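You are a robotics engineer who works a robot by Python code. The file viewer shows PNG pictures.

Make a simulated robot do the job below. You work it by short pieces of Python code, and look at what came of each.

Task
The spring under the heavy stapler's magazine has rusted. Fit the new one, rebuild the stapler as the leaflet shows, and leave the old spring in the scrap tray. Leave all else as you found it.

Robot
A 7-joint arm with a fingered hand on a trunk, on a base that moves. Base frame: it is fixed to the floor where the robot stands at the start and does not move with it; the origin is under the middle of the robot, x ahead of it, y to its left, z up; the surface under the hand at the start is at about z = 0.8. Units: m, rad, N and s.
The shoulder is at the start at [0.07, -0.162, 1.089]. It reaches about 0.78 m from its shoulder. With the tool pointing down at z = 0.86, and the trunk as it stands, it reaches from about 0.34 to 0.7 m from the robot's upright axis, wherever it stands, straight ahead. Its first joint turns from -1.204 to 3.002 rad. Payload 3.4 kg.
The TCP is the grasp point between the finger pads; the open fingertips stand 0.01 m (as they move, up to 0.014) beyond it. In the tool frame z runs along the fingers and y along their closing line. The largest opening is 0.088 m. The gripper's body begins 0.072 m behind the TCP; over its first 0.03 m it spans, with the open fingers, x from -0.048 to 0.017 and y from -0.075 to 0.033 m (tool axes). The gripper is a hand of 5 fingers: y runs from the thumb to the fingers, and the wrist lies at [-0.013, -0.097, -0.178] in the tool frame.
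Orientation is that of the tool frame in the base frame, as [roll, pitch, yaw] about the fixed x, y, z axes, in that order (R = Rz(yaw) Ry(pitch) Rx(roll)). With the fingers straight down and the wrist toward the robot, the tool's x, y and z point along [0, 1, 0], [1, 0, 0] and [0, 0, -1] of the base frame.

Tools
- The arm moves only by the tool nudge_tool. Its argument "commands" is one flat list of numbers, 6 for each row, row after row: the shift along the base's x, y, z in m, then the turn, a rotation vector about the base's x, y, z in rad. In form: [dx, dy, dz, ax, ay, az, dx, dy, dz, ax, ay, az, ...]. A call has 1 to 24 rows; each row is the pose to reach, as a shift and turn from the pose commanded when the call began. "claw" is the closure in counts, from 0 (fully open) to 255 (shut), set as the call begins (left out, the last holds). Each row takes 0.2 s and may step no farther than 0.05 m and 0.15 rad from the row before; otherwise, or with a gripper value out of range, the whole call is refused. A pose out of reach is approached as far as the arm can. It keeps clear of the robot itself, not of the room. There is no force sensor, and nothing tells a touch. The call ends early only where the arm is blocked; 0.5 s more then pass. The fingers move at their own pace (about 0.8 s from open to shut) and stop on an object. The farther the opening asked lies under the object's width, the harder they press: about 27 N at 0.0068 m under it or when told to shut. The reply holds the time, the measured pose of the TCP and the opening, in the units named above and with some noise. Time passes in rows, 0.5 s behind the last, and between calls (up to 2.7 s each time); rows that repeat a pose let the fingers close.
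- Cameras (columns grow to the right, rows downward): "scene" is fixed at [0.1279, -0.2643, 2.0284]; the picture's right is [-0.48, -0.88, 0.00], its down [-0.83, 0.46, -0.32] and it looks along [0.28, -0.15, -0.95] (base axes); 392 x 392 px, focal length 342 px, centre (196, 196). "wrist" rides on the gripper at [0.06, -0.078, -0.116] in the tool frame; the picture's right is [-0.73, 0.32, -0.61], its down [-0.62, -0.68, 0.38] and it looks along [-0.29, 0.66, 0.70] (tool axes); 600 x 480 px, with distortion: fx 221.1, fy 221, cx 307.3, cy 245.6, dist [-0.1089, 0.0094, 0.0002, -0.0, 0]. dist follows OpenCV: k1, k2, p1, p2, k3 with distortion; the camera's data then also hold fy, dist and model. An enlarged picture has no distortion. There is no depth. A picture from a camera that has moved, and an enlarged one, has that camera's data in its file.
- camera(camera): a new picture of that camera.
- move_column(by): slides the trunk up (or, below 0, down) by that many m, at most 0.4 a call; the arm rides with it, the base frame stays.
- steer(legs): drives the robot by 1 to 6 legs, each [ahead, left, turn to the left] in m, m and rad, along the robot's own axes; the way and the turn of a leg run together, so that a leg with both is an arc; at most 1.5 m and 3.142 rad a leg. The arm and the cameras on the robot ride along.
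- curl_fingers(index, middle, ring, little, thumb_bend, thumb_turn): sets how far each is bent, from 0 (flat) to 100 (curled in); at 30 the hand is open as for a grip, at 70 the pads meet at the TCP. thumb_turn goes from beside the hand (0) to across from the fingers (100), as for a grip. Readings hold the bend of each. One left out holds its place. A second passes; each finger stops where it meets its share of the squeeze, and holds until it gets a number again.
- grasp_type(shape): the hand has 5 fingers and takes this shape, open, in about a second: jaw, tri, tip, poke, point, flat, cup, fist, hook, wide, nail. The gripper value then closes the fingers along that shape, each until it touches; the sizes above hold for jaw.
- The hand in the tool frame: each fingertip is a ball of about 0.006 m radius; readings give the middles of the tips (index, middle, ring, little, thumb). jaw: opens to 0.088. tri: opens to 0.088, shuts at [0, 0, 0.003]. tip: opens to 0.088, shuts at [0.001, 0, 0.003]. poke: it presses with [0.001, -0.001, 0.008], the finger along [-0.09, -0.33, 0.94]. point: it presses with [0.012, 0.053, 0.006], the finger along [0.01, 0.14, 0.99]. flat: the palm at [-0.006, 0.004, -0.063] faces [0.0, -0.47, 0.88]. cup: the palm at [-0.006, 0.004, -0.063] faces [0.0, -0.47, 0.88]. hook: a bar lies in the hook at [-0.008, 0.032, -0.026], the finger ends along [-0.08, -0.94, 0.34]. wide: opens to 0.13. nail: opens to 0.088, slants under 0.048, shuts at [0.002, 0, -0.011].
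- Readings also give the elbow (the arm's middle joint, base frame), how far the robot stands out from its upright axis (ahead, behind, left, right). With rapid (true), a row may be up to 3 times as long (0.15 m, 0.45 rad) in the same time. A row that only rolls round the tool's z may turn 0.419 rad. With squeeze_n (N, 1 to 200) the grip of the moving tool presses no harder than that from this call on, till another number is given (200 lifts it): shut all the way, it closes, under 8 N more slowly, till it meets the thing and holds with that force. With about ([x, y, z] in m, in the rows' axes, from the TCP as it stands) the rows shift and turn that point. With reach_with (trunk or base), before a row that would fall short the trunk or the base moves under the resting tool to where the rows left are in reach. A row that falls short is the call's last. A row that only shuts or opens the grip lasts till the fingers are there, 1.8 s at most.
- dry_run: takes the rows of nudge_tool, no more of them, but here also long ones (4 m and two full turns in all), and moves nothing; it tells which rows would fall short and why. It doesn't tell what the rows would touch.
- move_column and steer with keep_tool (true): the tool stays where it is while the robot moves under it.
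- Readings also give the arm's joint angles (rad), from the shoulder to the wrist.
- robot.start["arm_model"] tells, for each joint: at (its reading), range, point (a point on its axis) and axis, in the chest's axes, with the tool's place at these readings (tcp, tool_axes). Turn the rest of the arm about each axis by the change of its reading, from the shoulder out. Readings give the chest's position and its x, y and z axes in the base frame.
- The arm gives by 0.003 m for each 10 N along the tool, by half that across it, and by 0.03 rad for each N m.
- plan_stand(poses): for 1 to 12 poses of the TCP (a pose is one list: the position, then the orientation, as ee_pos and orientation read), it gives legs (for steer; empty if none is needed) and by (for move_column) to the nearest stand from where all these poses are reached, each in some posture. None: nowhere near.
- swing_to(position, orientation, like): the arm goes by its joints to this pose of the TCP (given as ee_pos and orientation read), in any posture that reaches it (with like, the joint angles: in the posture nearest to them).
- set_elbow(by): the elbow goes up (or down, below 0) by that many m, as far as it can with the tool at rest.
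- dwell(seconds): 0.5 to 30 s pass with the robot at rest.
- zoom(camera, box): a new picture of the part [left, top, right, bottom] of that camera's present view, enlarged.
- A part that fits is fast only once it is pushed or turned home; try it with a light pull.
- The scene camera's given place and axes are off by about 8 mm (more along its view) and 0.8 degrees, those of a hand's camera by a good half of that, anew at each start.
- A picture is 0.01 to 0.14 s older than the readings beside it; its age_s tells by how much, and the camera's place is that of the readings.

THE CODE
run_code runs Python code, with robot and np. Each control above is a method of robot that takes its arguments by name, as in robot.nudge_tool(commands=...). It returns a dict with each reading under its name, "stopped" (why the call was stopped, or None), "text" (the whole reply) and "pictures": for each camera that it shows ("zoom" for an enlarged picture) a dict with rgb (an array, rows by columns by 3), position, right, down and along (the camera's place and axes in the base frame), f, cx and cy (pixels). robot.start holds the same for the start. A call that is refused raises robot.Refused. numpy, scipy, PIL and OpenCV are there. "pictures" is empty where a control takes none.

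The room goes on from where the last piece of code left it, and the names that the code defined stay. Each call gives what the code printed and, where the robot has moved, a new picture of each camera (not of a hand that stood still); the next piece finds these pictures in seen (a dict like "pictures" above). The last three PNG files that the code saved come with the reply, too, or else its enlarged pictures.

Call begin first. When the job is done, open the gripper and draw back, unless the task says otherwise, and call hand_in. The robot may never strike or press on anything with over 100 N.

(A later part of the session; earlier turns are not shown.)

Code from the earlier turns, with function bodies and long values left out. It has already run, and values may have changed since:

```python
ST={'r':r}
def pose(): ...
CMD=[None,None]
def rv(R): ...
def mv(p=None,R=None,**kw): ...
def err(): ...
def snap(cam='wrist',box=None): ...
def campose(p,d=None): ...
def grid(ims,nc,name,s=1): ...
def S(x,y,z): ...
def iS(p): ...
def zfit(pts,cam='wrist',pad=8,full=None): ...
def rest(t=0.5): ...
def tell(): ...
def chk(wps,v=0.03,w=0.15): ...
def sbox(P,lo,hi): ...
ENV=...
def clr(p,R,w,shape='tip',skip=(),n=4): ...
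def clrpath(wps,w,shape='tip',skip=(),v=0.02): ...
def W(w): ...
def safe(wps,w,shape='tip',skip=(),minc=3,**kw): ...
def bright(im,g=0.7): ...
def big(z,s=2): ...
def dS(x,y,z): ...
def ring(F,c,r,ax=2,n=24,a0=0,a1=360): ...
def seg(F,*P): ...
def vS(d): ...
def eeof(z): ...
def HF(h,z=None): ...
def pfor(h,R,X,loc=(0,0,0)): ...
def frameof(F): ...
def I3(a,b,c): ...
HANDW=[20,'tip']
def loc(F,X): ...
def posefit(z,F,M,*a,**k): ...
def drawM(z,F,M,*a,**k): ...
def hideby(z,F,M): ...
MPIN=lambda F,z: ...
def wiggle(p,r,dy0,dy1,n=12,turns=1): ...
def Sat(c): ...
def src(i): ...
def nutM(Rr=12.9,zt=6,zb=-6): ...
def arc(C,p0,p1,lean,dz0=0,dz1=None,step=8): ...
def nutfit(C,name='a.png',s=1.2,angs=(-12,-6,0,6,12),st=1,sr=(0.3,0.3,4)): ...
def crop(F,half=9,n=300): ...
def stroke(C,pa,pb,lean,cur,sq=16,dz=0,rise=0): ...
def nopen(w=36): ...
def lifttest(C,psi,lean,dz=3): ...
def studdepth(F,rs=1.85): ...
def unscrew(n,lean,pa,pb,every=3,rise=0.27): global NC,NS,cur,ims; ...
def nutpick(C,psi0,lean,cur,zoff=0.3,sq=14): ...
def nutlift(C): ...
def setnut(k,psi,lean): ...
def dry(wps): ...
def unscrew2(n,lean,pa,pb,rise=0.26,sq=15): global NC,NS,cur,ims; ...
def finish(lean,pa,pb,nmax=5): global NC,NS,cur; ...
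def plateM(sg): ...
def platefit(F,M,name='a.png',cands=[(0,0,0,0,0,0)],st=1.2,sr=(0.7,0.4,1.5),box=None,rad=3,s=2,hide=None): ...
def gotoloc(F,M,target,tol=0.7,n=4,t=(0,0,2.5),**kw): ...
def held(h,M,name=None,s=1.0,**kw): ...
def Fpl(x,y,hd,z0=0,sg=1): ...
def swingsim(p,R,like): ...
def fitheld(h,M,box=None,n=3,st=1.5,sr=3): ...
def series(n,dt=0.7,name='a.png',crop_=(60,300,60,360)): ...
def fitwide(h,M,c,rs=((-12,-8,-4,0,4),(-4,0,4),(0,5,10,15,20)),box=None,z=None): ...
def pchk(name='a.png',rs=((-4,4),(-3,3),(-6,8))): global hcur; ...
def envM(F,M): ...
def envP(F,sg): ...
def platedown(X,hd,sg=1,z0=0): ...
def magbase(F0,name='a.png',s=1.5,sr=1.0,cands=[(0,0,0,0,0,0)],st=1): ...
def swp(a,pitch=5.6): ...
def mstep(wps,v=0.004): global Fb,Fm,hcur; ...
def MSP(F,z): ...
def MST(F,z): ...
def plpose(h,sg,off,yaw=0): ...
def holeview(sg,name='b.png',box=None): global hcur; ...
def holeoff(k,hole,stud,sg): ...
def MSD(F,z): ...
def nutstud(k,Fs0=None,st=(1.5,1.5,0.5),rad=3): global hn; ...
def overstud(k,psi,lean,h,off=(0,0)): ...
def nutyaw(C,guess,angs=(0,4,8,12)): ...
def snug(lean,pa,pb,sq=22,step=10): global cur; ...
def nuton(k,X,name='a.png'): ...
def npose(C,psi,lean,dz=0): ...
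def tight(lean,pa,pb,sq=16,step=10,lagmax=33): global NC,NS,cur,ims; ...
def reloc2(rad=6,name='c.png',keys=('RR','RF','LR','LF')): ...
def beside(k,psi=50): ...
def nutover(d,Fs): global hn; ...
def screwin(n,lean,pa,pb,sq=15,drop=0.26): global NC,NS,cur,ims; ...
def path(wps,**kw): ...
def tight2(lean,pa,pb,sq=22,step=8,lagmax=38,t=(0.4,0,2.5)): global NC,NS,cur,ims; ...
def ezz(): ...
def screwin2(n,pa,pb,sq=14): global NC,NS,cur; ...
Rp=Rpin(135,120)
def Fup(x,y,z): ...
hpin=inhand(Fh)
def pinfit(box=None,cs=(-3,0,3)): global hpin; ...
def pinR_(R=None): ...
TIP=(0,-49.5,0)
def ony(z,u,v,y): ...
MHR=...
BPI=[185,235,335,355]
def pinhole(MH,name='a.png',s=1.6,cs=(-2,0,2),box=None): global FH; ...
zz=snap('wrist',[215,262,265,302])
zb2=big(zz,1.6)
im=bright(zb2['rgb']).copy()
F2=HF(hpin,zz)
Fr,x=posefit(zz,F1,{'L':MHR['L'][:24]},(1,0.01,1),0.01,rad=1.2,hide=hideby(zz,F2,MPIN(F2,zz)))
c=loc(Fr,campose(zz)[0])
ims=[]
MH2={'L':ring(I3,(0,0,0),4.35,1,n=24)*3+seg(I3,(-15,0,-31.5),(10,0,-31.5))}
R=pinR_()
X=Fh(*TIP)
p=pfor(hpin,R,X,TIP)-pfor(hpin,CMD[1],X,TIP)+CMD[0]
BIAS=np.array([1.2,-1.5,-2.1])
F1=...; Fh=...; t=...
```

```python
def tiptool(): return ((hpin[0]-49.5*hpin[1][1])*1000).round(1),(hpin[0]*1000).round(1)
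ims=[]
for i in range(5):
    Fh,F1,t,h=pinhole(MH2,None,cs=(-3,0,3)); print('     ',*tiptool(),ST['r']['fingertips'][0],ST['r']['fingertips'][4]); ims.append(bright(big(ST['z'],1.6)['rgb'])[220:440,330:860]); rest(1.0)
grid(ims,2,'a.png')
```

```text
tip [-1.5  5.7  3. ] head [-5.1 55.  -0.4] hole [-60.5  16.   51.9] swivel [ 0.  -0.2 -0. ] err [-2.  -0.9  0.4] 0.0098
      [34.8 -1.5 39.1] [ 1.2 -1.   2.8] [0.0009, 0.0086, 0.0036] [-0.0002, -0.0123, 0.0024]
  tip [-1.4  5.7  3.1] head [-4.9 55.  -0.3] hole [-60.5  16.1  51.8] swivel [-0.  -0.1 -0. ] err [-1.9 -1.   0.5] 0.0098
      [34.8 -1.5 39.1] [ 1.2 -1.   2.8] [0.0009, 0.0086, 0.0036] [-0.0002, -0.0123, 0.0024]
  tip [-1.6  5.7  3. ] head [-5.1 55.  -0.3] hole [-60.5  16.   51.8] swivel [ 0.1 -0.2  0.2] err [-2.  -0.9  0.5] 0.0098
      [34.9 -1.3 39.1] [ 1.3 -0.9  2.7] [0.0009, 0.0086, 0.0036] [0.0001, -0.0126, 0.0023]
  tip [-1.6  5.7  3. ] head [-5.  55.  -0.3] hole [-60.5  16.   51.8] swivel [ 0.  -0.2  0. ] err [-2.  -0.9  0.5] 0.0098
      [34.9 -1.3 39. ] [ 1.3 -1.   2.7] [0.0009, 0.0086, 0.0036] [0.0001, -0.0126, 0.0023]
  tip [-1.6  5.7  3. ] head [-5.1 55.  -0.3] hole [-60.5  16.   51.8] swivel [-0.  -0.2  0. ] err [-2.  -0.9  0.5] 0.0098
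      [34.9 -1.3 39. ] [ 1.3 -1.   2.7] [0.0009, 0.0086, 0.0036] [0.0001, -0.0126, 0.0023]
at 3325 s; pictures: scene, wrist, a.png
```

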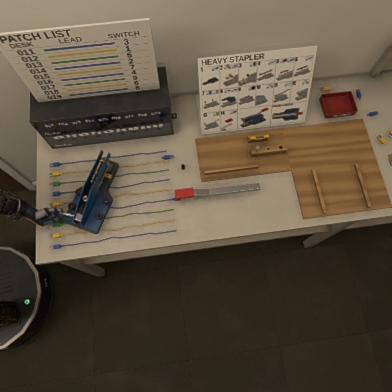

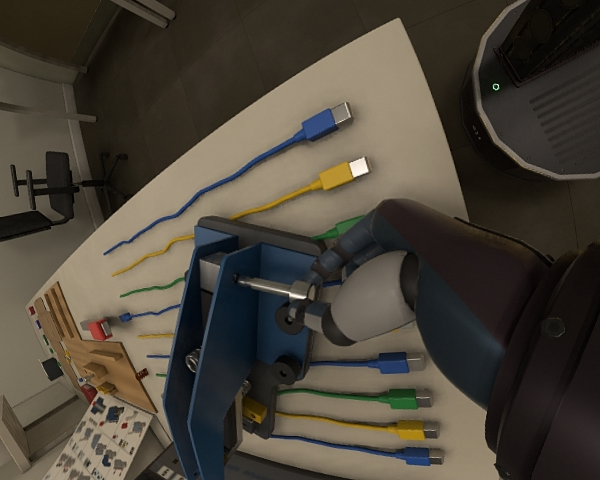

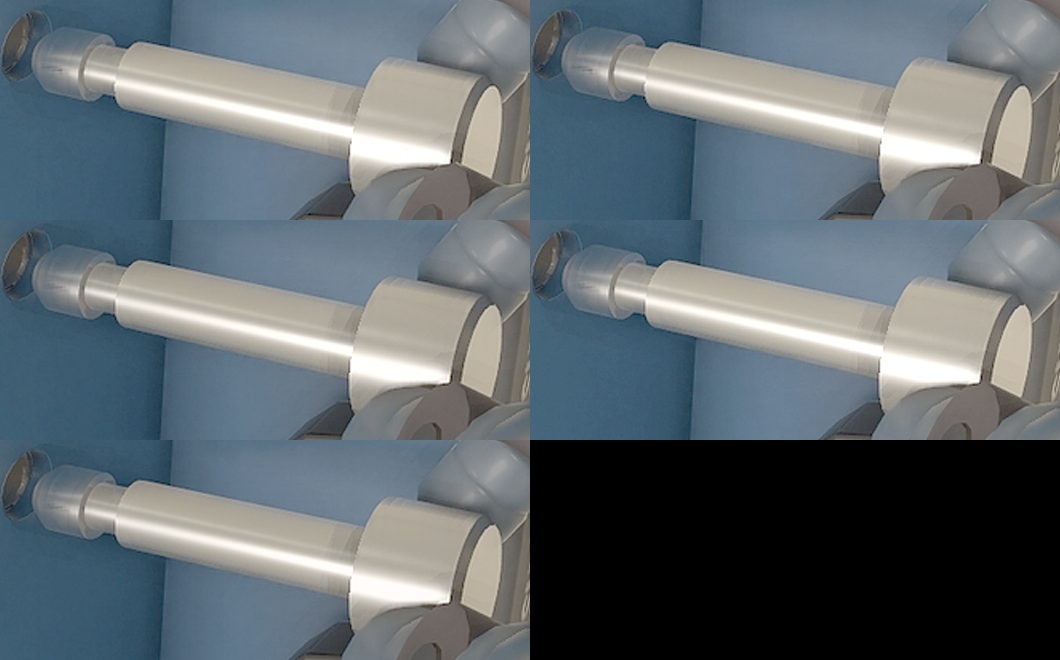

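```python
R=pinR_(); print(np.degrees(rv(R@Rp.T)).round(1)); X=Fh(*TIP); p=pfor(hpin,R,X,TIP)-pfor(hpin,CMD[1],X,TIP)+CMD[0]; mv(p+dS(0,1,0),R,v=0.001); rest()
for i in range(5):
    Fh,F1,t,h=pinhole(MH2,'a.png',cs=(0,)); e=np.array([0,4.0,0])-(t+BIAS); print('     ',*tiptool())
    if np.hypot(e[0],e[2])<0.6: break
    mv(CMD[0]+dS(*(e*0.6)),v=0.001); rest()
print(t+BIAS)
```

```text
[-0.5  0.6 -2.1]
  tip [-0.6  7.4  2.6] head [-0.5 56.9  2.5] hole [-60.1  14.5  52.2] swivel [-0.1  0.1 -0. ] err [-1.4  1.5  0.7] 0.0098
      [34.8 -1.3 39.2] [ 1.3 -0.9  2.8]
  tip [-1.4  6.   1.8] head [-1.4 55.5  1.7] hole [-59.2  16.4  51.9] swivel [ 0.   0.1 -0.1] err [-1.9  0.5 -0.1] 0.0098
      [34.9 -1.3 39.1] [ 1.3 -0.9  2.8]
[-0.2283  4.456  -0.3015]
at 3328 s; pictures: scene, wrist, a.png
```

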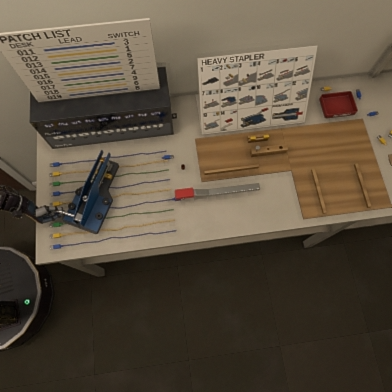

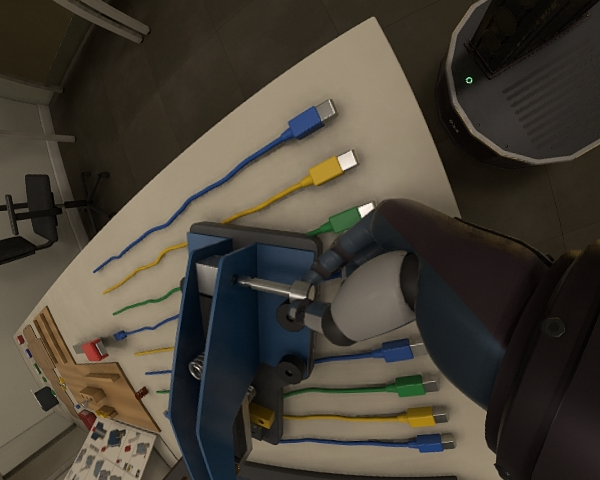

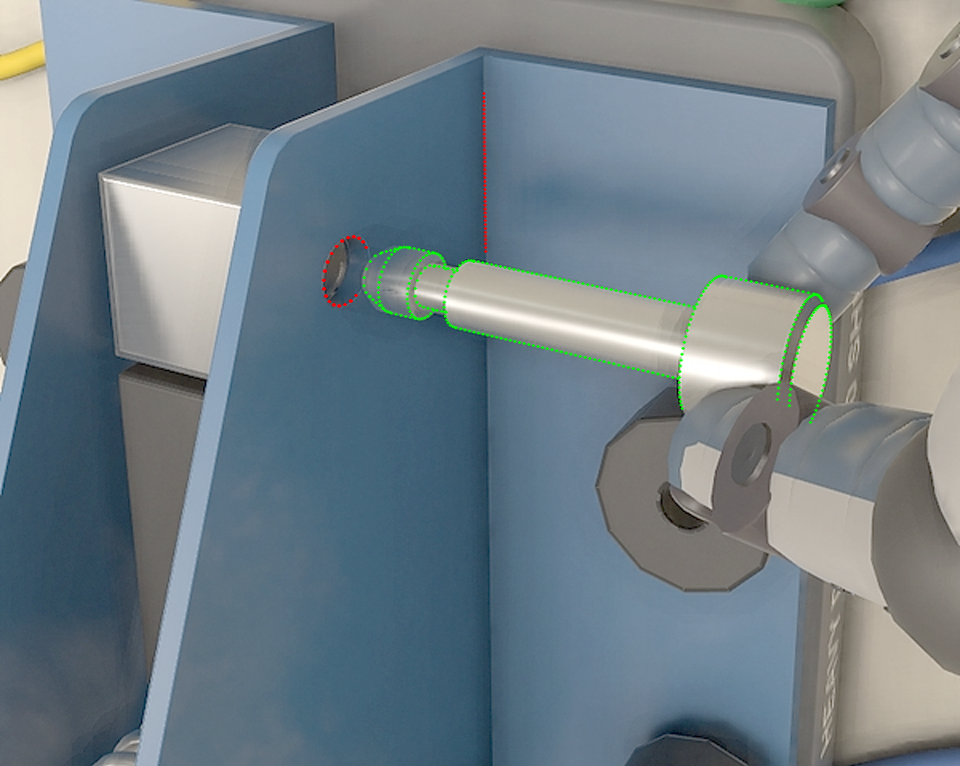

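```python
FH=F1
def feedlook(MH,name=None,box=None):
    global hpin
    z=snap('wrist',box or BPI); ST['z']=z; F0=HF(hpin,z); o,E=frameof(FH); Ei=np.linalg.inv(E)
    M=MPIN(F0,z); yin=-loc(FH,F0(0,0,0))[1]+1.0; M2=dict(M); L=[]
    for a,b in M['L']:
        if max(a[1],b[1])<yin: continue
        if min(a[1],b[1])<yin: a,b=(a,b) if a[1]>b[1] else (b,a); b=a+(b-a)*(a[1]-yin)/(a[1]-b[1])
        L.append((a,b))
    M2['L']=L; Fh,x=posefit(z,F0,M2,0.6,2,rad=1.5); hd=hideby(z,Fh,M); F1,_=posefit(z,FH,MH,(1,1,0.3),0.1,rad=2,hide=hd)
    zb=big(z,1.2); zb['rgb']=bright(zb['rgb']).copy(); drawM(zb,Fh,M2); drawM(zb,F1,MH,(255,0,0),hd); ST['zb']=zb
    if name: grid([zb['rgb']],1,name)
    t=loc(F1,Fh(*TIP)); h=loc(F1,Fh(0,0,0)); print('  head',h.round(1),'tip',t.round(1),'slip',x.round(1),'err',vS(err()[0]),ST['r']['grip_width']); return h[1]
ims=[]; y=feedlook(MH2)
for i in range(6):
    mv(CMD[0]+dS(0,-2.3,0),v=0.001); y2=feedlook(MH2); ims.append(ST['zb']['rgb'][110:340,170:660])
    if y2>y-0.9 and vS(err()[0])[1]>2.2: break
    y=y2
grid(ims,3,'a.png')
```

```text
head [-1.4 55.5  1.6] tip [-1.4  6.   1.8] slip [-0.  0.  0.  0. -0.  0.] err [-1.9  0.5 -0.1] 0.0098
  head [-0.1 52.5  1.5] tip [-0.1  3.   1.7] slip [ 0.   0.   0.  -0.   0.1 -0. ] err [-0.2  1.4 -0.8] 0.0098
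  head [-0.8 50.9  2.2] tip [-0.8  1.4  2.4] slip [ 0.  -0.   0.  -0.1  0.   0. ] err [-1.9  1.4  0. ] 0.0098
  head [-1.7 48.2  2.2] tip [-1.7 -1.3  2.3] slip [ 0.1 -0.   0.  -0.1  0.1  0.1] err [-2.2  0.5 -1.2] 0.0098
  head [-1.7 45.3  0.1] tip [-0.9 -4.2  0.7] slip [ 1.1 -0.1 -1.  -1.2 -0.3 -0.4] err [-1.6  1.  -0.3] 0.0088
  head [-1.2 43.5  0.8] tip [-0.7 -6.   1.8] slip [ 1.1 -0.  -0.8 -0.7 -0.2 -0.9] err [-1.7  1.1  0.4] 0.0084
  head [-0.9 41.2  1.3] tip [-0.2 -8.3  2.2] slip [ 1.   0.1 -0.7 -1.  -0.2 -0.7] err [-1.8  0.5 -0.5] 0.0083
at 3333 s; pictures: scene, wrist, a.png
```

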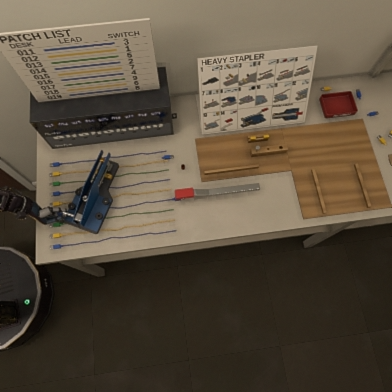

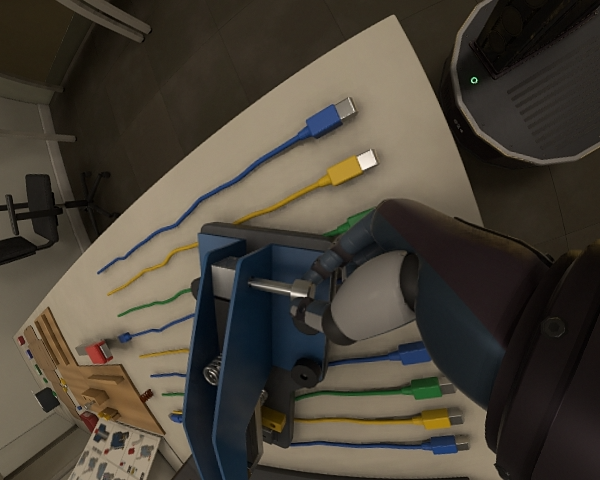

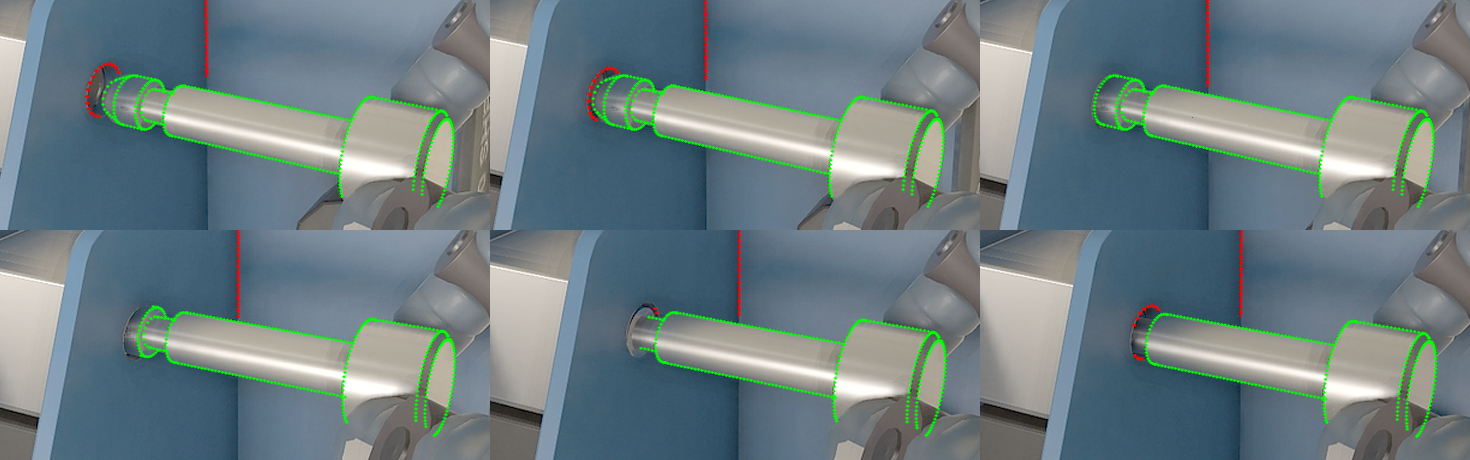

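```python
def feed(y,yend,MH,st=2.5,nmax=16,box=None,r0=0.5):
    stuck=0; ims=[]
    for i in range(nmax):
        if y<=yend: break
        s=min(st,max(1.0,y-yend+0.3)); wiggle(CMD[0].copy(),r0+0.45*stuck,0,-s,n=8,turns=1+(stuck>0)); y2=feedlook(MH,box=box); ims.append(ST['zb']['rgb'][90:360,170:680]); e=vS(err()[0])[1]
        if y2>y-s+1.4 and e>2.2:
            stuck+=1; mv(CMD[0]+dS(0,min(s,e-1.0),0),v=0.001); print('  held back')
            if stuck>2: break
        else: stuck=0
        y=y2
    grid(ims[-6:],3,'a.png'); return y
mv(CMD[0]+dS(-0.5,0,0),v=0.001); y=feed(41.2,27,MH2)
```

```text
head [-0.8 38.9  1. ] tip [  0.8 -10.5   2.3] slip [ 1.   0.4 -0.4 -2.  -0.2 -1.3] err [-1.6  0.9  0.1] 0.0085
  head [-0.4 36.6  0.6] tip [ -0.9 -12.9   0.8] slip [ 1.4  0.2 -0.7  0.5 -0.1 -0. ] err [-1.8  1.9  0.8] 0.0085
  head [-1.9 33.6  0.6] tip [ -0.6 -15.9   1.6] slip [ 0.8  0.1 -0.6 -1.7 -0.2 -0.9] err [-0.4  0.6 -0.4] 0.0088
  head [-1.5 30.4  0.4] tip [ -0.7 -19.1   2. ] slip [ 0.7  0.2 -0.6 -1.1 -0.1 -1.6] err [-1.6 -0.1 -0.5] 0.0088
  head [ 0.4 29.5  0.9] tip [  2.2 -19.9   2.3] slip [ 0.4  0.3  0.1 -2.2 -0.1 -1.3] err [-2.5  3.1 -0.8] 0.0088
  held back
  head [ 0.8 27.3  0.8] tip [  2.2 -22.2   0.7] slip [ 0.3  0.  -0.1 -1.7 -0.1  0.4] err [-1.   1.1 -0.7] 0.0088
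  head [-1.1 27.   0.9] tip [ -0.1 -22.5   1.6] slip [ 0.4  0.  -0.  -1.2 -0.  -0.5] err [-3.4  1.5 -0.9] 0.0088
at 3349 s; pictures: scene, wrist, a.png
```

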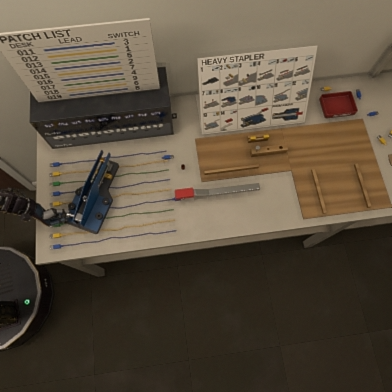

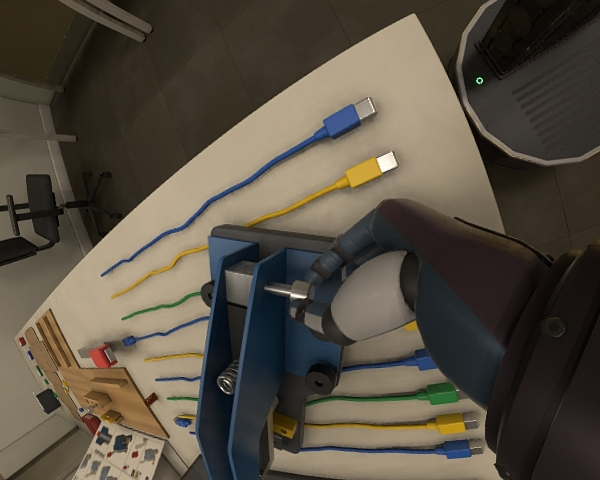

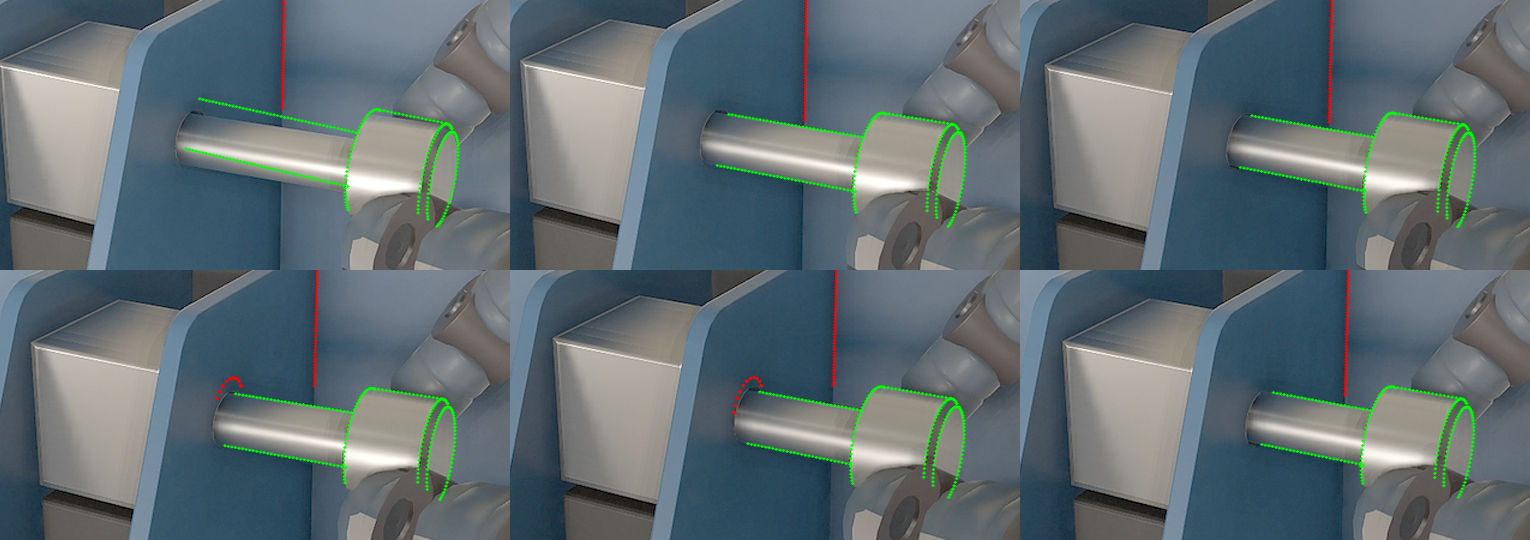

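```python
mv(CMD[0]+dS(-0.4,0,0),v=0.001); y=feed(y,8.2,MH2,nmax=14); print(clr(*pose(),12,n=4))
```

```text
head [-0.5 23.9  0.1] tip [  0.3 -25.6   0.8] slip [ 0.3  0.  -0.1 -1.2 -0.1 -0.5] err [-1.4  0.6 -0.9] 0.0088
  head [-2.2 21.7  1. ] tip [  0.1 -27.7   1.1] slip [ 0.2  0.1 -0.  -2.7 -0.1  0.2] err [-2.1  1.  -1.6] 0.0088
  head [-1.5 19.   0.9] tip [ -0.8 -30.4   2.1] slip [ 0.3  0.1  0.  -1.1 -0.1 -1.1] err [-1.4  0.3 -0.3] 0.0088
  head [-1.7 16.8  0.8] tip [ -0.7 -32.7   1.8] slip [ 0.3  0.2  0.1 -1.4 -0.1 -0.9] err [-2.2  0.4 -0.8] 0.0088
  head [-1.  14.3  2.2] tip [ -0.9 -35.2   1.9] slip [ 0.3  0.1 -0.2 -0.3 -0.   0.4] err [-0.1  0.1  1.4] 0.0089
  head [-0.9 11.2  1.3] tip [  0.6 -38.3   1.2] slip [ 0.2  0.1 -0.1 -1.8 -0.1  0.4] err [-1.7  0.7  0.2] 0.0089
  head [-0.6  9.8  1.8] tip [  0.9 -39.6   1.8] slip [ 0.4  0.3 -0.  -1.7 -0.   0.3] err [-1.   0.2 -0.2] 0.0089
  head [-0.7  9.8  1.9] tip [  1.  -39.7   2.1] slip [ 0.4  0.8 -0.  -2.  -0.   0.1] err [-1.   1.6  0. ] 0.0089
  head [-0.2  7.8  0.6] tip [  1.8 -41.6   1.8] slip [ 0.6  1.3  0.1 -2.4 -0.1 -1.2] err [-2.   3.2 -0.1] 0.0089
[(3.1, 'index', 'plateL'), (4.0, 'thumb', 'plateL'), (5.9, 'ring', 'plateL'), (7.1, 'index', 'mag')]
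at 3367 s; pictures: scene, wrist, a.png
```

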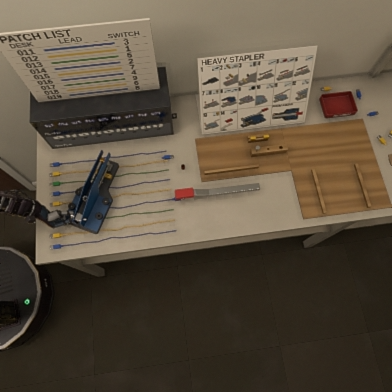

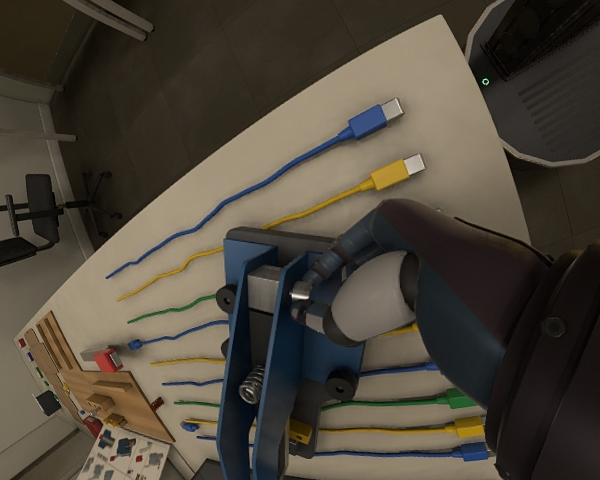

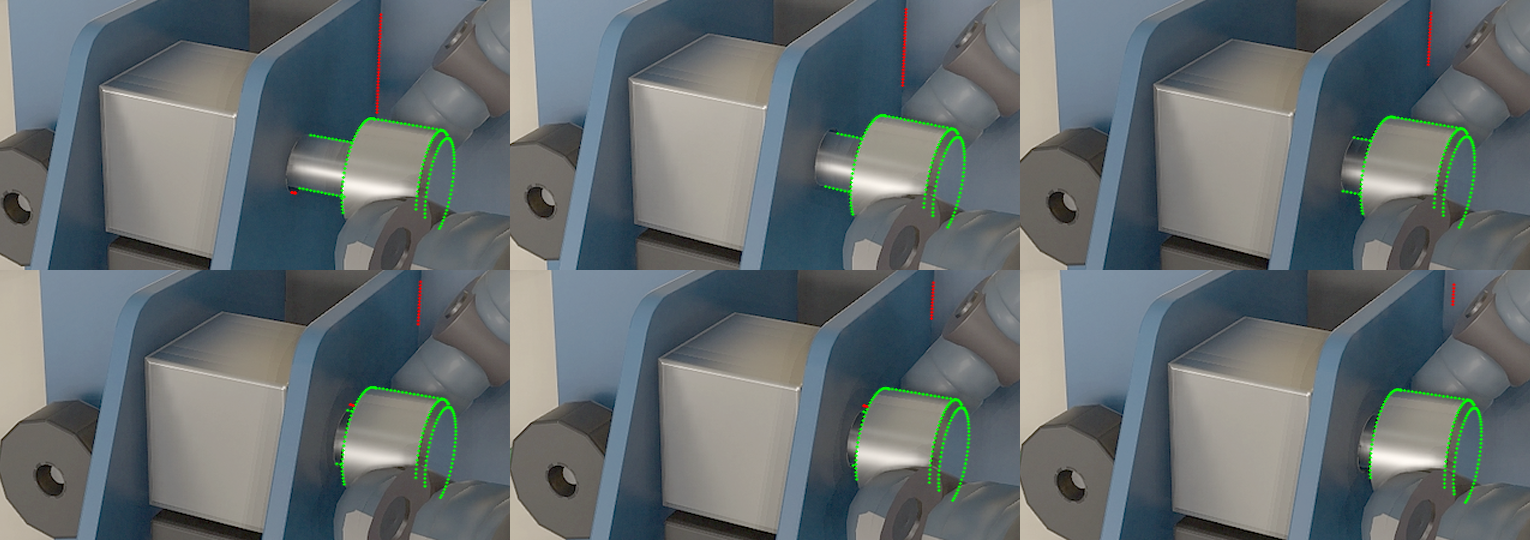

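```python
def gapview(box=[268,268,328,316]):
    z=snap('wrist',box); return bright(z['rgb'])[::2,::2].copy()
def hy():
    return (iS(pose()[0])[1]+iS(eeof(snap())[0])[1])/2
p0=CMD[0]+dS(0,0.8,0); mv(p0,v=0.001); y0=hy(); ims=[gapview()]; print(round(y0,1))
for rad in (2.2,3.6):
    for a in range(0,360,45):
        mv(p0+dS(rad*np.cos(np.radians(a)),0,rad*np.sin(np.radians(a))),v=0.001); yy=hy(); ims.append(gapview()); print(rad,a,round(yy,1),vS(err()[0]))
        if yy<y0-1.6: break
    else: continue
    break
grid(ims[-12:],6,'a.png')
```

```text
26.9
2.2 0 27.6 [-1.7  3.1 -0.9]
2.2 45 28.3 [-1.2  4.1 -0.2]
2.2 90 27.3 [-0.8  2.7 -0.8]
2.2 135 27.0 [ 0.2  2.3 -1. ]
2.2 180 28.0 [ 0.9  3.2 -0.3]
2.2 225 28.1 [0.3 3.6 1.4]
2.2 270 27.6 [-2.3  2.9  1.5]
2.2 315 27.4 [-1.4  3.  -0.7]
3.6 0 27.8 [-2.5  4.  -0.5]
3.6 45 27.6 [-2.8  3.  -1.4]
3.6 90 27.5 [-0.   2.9 -3.3]
3.6 135 26.9 [ 1.   2.8 -1.2]
3.6 180 27.7 [ 1.8  3.  -0.6]
3.6 225 26.5 [0.3 1.7 1.3]
3.6 270 26.5 [-1.7  1.6  2. ]
3.6 315 27.8 [-2.9  3.6  2. ]
at 3379 s; pictures: scene, wrist, a.png
```

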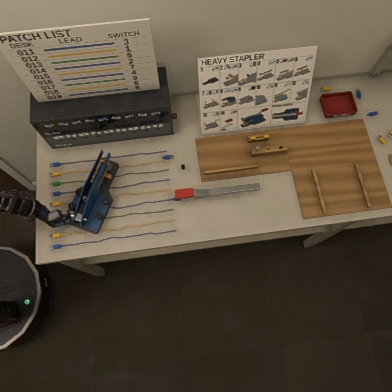

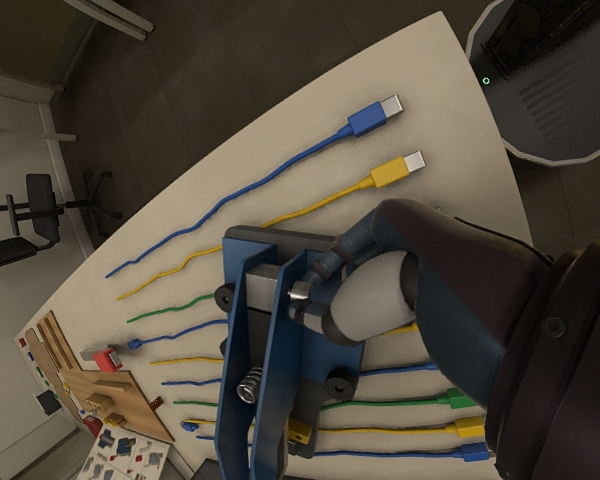

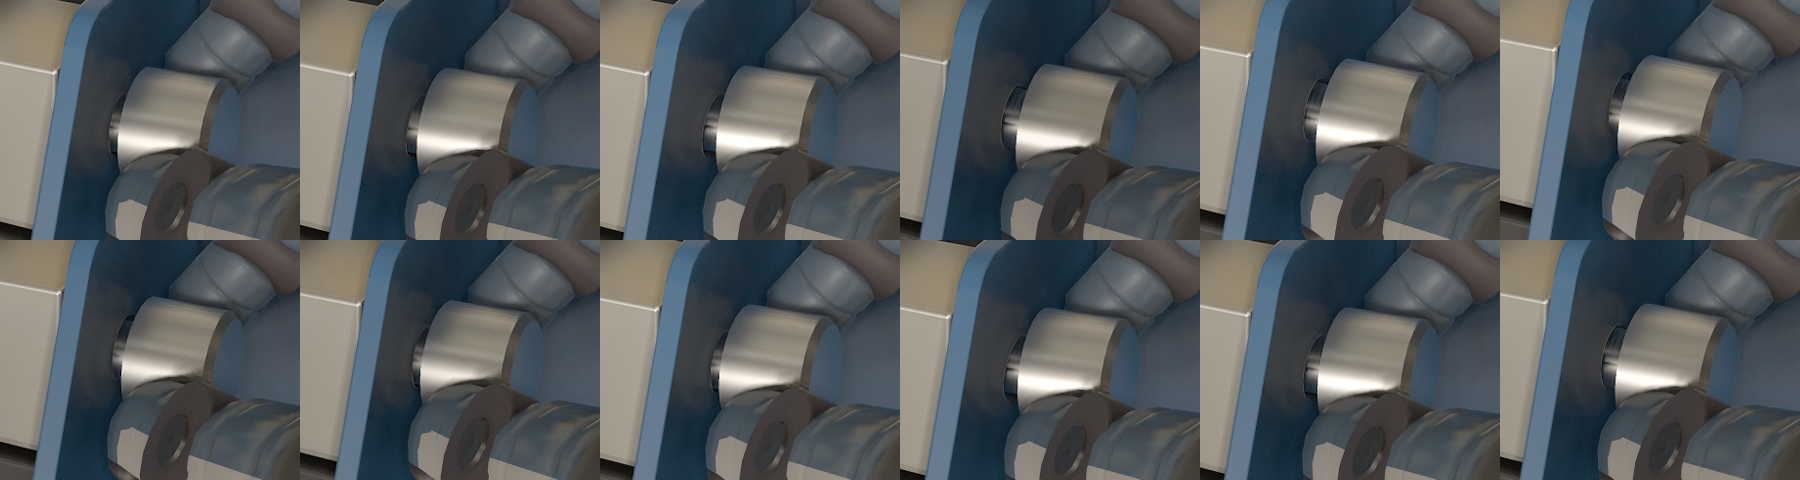

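```python
def peck(p0,angs,rad,back=3.5,fwd=0.5,y0=27.2):
    ims=[]
    for a in angs:
        o=dS(rad*np.cos(np.radians(a)),0,rad*np.sin(np.radians(a)))
        path([(p0+dS(0,back,0),None),(p0+dS(0,back,0)+o,None),(p0+dS(0,back,0)+o,None),(p0+dS(0,-fwd,0)+o,None)],v=0.0012); yy=hy(); ims.append(gapview()); print(rad,a,round(yy,1),vS(err()[0]))
        if yy<y0-1.8: grid(ims,6,'a.png'); return True
        mv(p0+dS(0,back,0)+o,v=0.002)
    grid(ims,6,'a.png'); return False
mv(p0+dS(0,2,0),v=0.002); ok=peck(p0,(-90,-45,-135,0,180,90),3.0); print(ok)
```

```text
3.0 -90 26.6 [-1.5  3.5  1. ]
3.0 -45 26.0 [-2.5  1.2  1.3]
3.0 -135 27.3 [0.4 3.1 0.4]
3.0 0 26.3 [-2.6  2.1 -0.5]
3.0 180 27.2 [-0.2  3.4  0.5]
3.0 90 25.2 [-1.3  1.9 -1.4]
True
at 3398 s; pictures: scene, wrist, a.png
```

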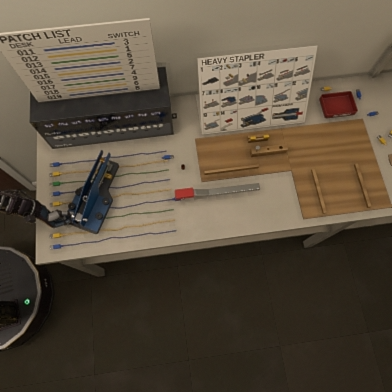

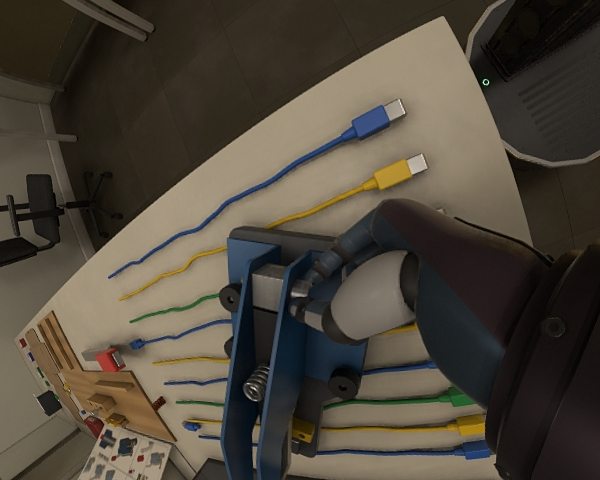

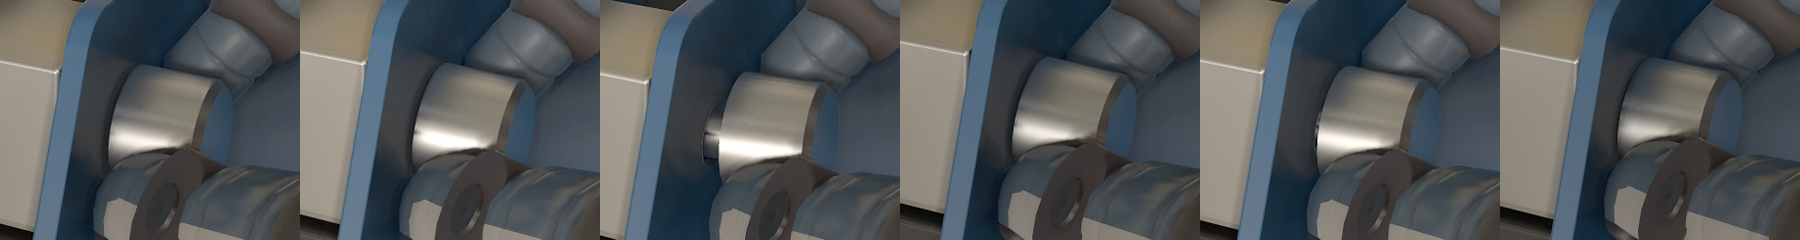

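```python
mv(p0+dS(0,-1.0,0.3),v=0.001); mv(CMD[0]+dS(0,-1.2,0),v=0.001); print(hy(),vS(err()[0])); ims=[gapview()]; mv(CMD[0]+dS(0,1.5,0),v=0.001)
mv(claw=W(27),hold=1); HANDW[0]=27; ims.append(gapview()); mv(CMD[0]+dS(0,16,0),v=0.004); ims.append(gapview([240,255,320,319]))
w=[(CMD[0]+dS(0,10,50),None),(S(-30,40,140),Rp),(S(10,-85,130),Rp)]; print(chk(w),clrpath(w,27)); safe(w,27,v=0.03); rest()
f=snap(); z=zfit([S(-80,-30,40),S(-40,30,70)],full=f,pad=2); zb=big(z,2); zb['rgb']=bright(zb['rgb']).copy(); drawM(zb,Sat((-61.3,21.5,52)),MPIN); grid([zb['rgb']],1,'a.png'); grid(ims,3,'b.png')
```

```text
24.658589250256817 [-0.   2.2  0.9]
(0.454, 0.975, array([-0.31,  1.6 , -1.17,  1.02,  1.38, -0.28, -1.79])) (14.6, 'little', 'plateR')
at 3406 s; pictures: scene, wrist, a.png, b.png
```

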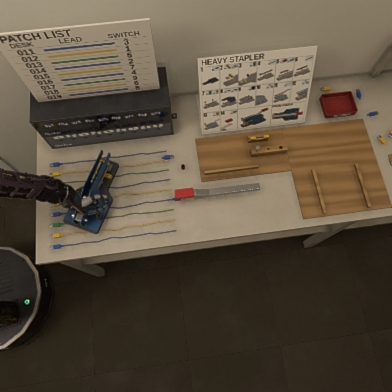

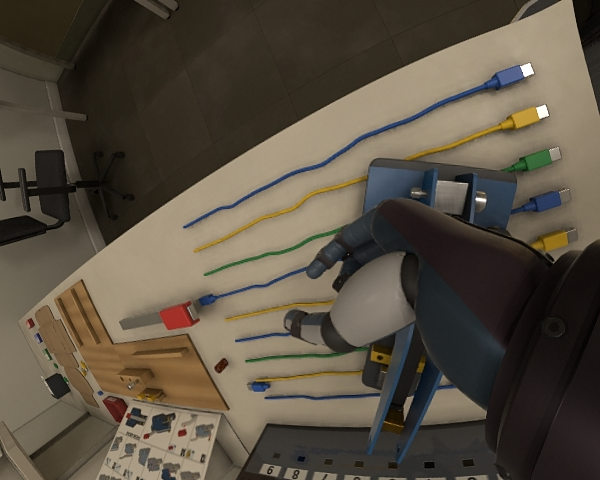

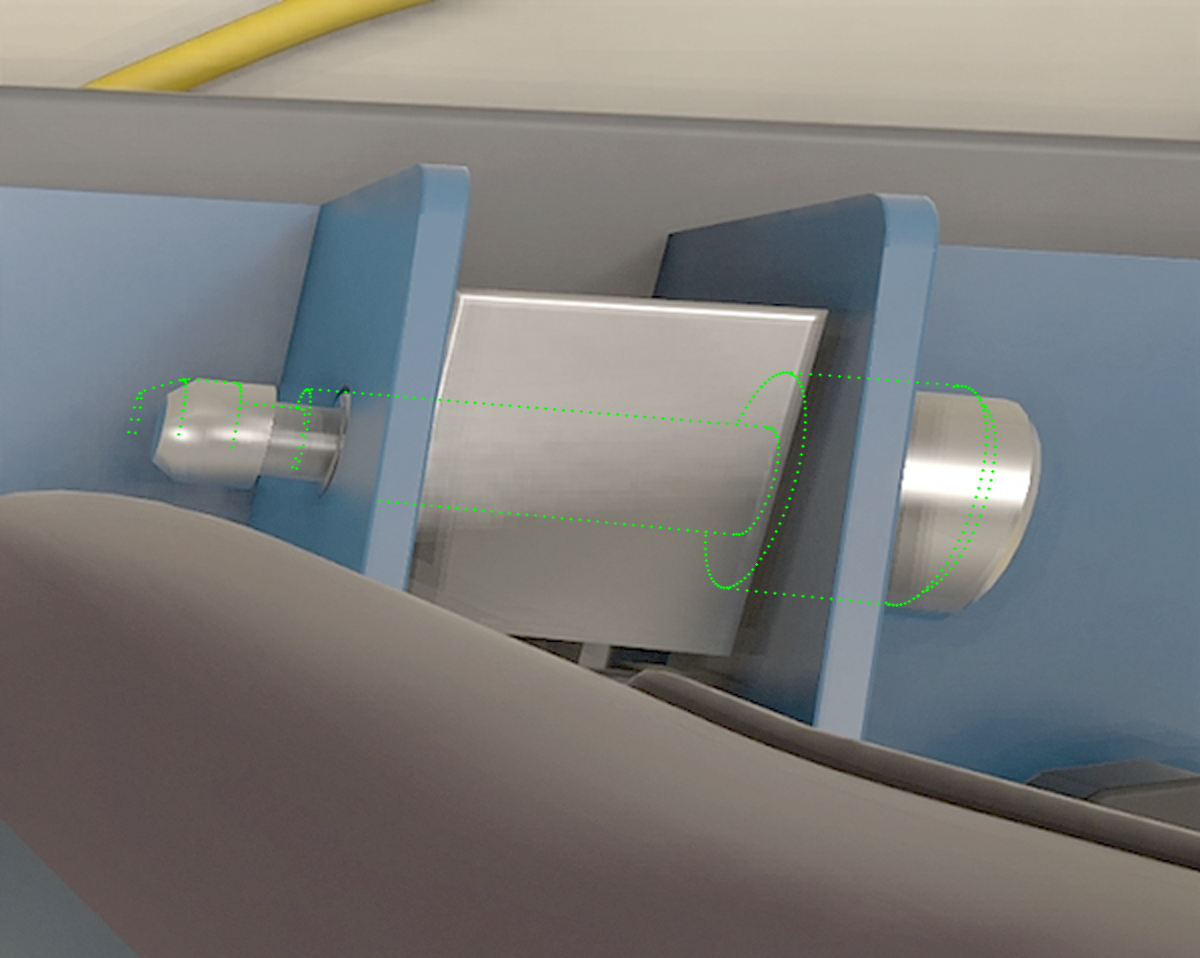

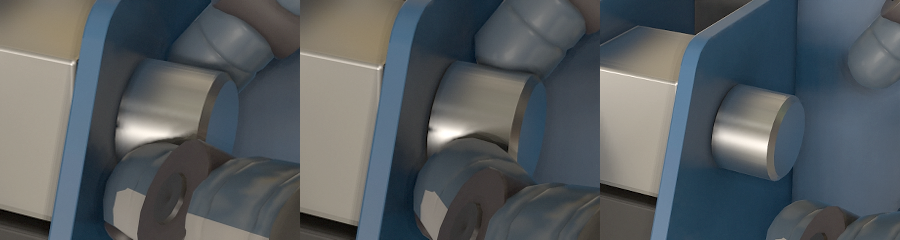

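```python
ENV['pinRs']=lambda P:np.minimum(sbox(P,(-69.5,15,44),(-53.5,28,60)),sbox(P,(-65.5,-28,48),(-57.5,-15,56)))
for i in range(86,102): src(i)
```

```text
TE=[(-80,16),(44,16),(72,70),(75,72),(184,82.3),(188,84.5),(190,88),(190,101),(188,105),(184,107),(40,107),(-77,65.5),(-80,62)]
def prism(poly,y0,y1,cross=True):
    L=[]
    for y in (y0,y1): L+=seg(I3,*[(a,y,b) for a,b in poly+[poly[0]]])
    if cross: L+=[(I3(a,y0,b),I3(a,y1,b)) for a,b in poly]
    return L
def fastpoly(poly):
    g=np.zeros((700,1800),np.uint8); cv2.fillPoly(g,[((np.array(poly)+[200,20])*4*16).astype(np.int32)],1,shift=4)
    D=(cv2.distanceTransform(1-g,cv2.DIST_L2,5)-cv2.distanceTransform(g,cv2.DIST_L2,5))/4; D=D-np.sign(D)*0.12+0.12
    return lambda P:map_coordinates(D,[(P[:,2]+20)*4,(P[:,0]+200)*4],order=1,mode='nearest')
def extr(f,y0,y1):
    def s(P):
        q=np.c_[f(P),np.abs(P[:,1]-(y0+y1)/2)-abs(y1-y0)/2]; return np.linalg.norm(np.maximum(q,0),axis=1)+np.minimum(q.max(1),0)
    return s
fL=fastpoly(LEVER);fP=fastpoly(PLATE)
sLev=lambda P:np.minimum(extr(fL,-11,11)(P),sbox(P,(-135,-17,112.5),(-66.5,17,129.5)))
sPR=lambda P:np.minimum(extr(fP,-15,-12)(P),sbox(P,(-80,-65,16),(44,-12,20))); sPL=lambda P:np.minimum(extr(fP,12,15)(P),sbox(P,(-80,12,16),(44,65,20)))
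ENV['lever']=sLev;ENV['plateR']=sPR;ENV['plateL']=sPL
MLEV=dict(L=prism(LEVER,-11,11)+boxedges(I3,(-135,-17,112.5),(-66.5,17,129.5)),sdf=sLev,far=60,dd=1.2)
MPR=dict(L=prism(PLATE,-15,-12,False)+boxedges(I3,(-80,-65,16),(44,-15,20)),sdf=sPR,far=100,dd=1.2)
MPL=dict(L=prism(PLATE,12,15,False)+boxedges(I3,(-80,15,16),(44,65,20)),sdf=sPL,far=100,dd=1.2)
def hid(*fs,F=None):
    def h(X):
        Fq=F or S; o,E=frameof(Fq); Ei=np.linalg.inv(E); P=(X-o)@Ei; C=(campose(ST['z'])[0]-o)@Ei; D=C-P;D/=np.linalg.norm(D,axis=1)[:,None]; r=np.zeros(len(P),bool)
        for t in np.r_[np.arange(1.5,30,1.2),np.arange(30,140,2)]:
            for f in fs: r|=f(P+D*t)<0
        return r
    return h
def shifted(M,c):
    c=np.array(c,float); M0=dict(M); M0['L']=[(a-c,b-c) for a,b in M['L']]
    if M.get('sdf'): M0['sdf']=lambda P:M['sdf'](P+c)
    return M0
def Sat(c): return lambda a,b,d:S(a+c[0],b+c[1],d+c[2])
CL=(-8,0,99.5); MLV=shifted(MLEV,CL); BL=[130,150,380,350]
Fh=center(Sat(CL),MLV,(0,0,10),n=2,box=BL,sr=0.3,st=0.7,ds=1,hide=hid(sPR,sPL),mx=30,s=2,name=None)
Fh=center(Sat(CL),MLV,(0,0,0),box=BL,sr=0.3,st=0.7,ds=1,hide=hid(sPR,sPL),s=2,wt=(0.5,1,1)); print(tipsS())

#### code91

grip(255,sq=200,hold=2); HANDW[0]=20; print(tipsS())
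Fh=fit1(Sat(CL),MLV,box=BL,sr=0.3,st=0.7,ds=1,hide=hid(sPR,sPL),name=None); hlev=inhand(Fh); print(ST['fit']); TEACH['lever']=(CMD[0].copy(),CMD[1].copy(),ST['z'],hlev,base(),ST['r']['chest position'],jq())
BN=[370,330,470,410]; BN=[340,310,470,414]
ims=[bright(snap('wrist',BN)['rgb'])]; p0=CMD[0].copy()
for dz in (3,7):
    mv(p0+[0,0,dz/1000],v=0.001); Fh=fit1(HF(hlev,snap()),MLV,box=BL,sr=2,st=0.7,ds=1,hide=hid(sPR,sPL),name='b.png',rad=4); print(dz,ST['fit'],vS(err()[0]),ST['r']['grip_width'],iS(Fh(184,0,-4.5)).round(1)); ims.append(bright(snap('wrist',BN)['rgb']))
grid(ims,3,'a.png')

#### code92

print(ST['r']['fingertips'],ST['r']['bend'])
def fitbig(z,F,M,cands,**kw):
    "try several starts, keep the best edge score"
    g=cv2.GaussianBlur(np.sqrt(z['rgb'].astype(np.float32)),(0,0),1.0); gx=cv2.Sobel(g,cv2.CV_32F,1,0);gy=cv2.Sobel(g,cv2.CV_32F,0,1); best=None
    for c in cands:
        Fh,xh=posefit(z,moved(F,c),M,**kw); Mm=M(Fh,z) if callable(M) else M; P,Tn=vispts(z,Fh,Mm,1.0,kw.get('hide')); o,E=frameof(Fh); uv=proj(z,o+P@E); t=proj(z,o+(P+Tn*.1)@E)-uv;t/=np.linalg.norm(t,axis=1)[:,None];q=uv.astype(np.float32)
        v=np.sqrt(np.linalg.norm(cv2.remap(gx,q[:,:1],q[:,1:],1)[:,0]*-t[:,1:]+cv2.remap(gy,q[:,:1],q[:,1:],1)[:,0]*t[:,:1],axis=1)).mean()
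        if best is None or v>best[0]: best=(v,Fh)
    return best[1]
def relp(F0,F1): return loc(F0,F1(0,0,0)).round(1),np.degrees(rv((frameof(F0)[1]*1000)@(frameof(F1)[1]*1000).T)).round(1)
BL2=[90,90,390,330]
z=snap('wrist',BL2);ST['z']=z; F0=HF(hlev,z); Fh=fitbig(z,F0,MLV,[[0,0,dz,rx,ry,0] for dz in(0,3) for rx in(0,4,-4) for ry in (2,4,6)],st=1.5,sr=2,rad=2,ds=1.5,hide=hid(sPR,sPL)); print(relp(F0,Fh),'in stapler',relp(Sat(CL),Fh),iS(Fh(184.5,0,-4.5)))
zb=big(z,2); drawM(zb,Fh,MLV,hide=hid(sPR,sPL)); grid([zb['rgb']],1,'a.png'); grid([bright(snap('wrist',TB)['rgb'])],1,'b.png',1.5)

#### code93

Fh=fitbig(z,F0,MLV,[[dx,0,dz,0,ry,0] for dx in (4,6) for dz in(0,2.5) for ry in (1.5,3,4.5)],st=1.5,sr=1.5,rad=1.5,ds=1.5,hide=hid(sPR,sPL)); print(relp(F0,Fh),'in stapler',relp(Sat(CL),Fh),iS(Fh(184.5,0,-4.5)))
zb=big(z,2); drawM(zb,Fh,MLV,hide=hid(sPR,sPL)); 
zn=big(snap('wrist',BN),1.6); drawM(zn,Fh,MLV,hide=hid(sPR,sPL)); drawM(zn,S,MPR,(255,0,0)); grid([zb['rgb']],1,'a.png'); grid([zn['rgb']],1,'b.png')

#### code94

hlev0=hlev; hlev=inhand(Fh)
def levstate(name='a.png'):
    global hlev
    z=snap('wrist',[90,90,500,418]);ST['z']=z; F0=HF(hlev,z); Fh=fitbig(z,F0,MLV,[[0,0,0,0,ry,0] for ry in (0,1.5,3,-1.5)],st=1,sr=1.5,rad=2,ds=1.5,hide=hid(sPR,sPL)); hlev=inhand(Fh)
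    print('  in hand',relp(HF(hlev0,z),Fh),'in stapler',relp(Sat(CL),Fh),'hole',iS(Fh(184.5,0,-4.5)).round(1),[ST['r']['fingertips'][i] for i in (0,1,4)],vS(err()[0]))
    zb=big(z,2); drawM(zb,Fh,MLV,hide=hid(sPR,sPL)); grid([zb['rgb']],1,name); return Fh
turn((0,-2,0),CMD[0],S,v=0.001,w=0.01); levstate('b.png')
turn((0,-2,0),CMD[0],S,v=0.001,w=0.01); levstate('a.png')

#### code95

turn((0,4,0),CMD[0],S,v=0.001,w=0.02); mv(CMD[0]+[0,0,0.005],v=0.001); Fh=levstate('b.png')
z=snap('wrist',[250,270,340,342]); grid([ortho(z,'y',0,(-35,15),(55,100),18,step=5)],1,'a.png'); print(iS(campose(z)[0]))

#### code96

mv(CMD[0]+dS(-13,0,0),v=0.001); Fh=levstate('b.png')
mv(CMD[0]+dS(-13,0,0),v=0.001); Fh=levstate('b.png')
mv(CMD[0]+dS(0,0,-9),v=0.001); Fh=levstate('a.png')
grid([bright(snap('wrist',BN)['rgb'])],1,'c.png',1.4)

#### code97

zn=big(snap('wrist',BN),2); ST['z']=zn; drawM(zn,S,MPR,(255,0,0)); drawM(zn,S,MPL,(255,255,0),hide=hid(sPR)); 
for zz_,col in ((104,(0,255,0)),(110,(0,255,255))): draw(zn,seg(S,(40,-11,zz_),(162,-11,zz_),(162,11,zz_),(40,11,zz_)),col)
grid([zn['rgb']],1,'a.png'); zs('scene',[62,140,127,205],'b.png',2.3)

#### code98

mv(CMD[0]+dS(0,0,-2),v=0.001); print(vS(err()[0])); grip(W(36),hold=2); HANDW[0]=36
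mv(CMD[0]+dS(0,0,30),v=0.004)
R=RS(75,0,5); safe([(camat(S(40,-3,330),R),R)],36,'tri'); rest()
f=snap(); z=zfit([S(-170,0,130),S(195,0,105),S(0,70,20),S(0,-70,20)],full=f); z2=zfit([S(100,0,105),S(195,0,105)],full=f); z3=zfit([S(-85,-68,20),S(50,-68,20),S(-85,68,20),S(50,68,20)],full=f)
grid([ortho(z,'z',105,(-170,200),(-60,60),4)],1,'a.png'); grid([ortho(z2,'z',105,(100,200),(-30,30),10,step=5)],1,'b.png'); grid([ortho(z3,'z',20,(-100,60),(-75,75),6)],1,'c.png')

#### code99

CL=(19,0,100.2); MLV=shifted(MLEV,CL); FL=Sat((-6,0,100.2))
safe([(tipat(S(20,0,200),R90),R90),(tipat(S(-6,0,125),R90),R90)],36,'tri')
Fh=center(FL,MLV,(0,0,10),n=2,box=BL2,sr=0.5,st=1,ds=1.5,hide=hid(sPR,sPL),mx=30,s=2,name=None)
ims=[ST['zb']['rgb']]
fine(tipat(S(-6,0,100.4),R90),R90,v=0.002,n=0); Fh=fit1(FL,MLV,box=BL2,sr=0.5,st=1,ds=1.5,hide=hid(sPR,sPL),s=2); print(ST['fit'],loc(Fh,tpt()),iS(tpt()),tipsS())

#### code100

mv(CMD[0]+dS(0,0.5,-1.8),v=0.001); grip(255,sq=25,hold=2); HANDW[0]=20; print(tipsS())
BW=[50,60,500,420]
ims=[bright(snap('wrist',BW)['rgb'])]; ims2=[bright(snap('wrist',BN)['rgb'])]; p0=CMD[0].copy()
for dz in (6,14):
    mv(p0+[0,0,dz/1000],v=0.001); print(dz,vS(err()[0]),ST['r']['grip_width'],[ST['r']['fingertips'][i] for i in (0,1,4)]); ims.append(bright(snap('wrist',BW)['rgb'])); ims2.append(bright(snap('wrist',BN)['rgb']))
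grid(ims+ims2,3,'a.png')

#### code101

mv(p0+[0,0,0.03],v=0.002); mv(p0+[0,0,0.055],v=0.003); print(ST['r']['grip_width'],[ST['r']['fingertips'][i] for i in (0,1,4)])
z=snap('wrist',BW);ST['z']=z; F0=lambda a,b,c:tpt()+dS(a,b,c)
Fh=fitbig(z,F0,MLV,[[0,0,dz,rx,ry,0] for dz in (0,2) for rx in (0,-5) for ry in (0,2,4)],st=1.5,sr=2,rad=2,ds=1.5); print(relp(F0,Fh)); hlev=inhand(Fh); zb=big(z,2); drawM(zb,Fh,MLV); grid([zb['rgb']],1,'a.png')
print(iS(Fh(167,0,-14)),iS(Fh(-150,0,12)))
at 3406 s; pictures: none, as the robot has not moved
```

```python
import inspect
tell()
print(chk([(S(10,-85,200),None)]), clrpath([(S(10,-85,200),None)],27))
safe([(S(10,-85,190),None)],27); rest()
f=snap(); grid([bright(f['rgb'])],1,'a.png',1.8); print(iS(campose(f)[0]))
z=zfit([S(-80,0,40),S(195,0,110),S(0,-60,20)],full=f); grid([bright(z['rgb'])],1,'b.png',1.8)
```

```text
S [  6.  -85.2 126. ] err [-4.  -0.2 -4. ] [ 0.02 -0.19 -0.03] grip 0.0279 q [-1.141  1.602 -0.393  1.028  1.326 -0.244 -1.688]
(0.408, 1.051, array([-0.44,  1.83, -1.22,  1.22,  1.53, -0.16, -1.77])) (28.6, 'wrist', 'plateL')
[-60.4905 -46.9659 313.3061]
at 3407 s; pictures: scene, wrist, a.png, b.png
```

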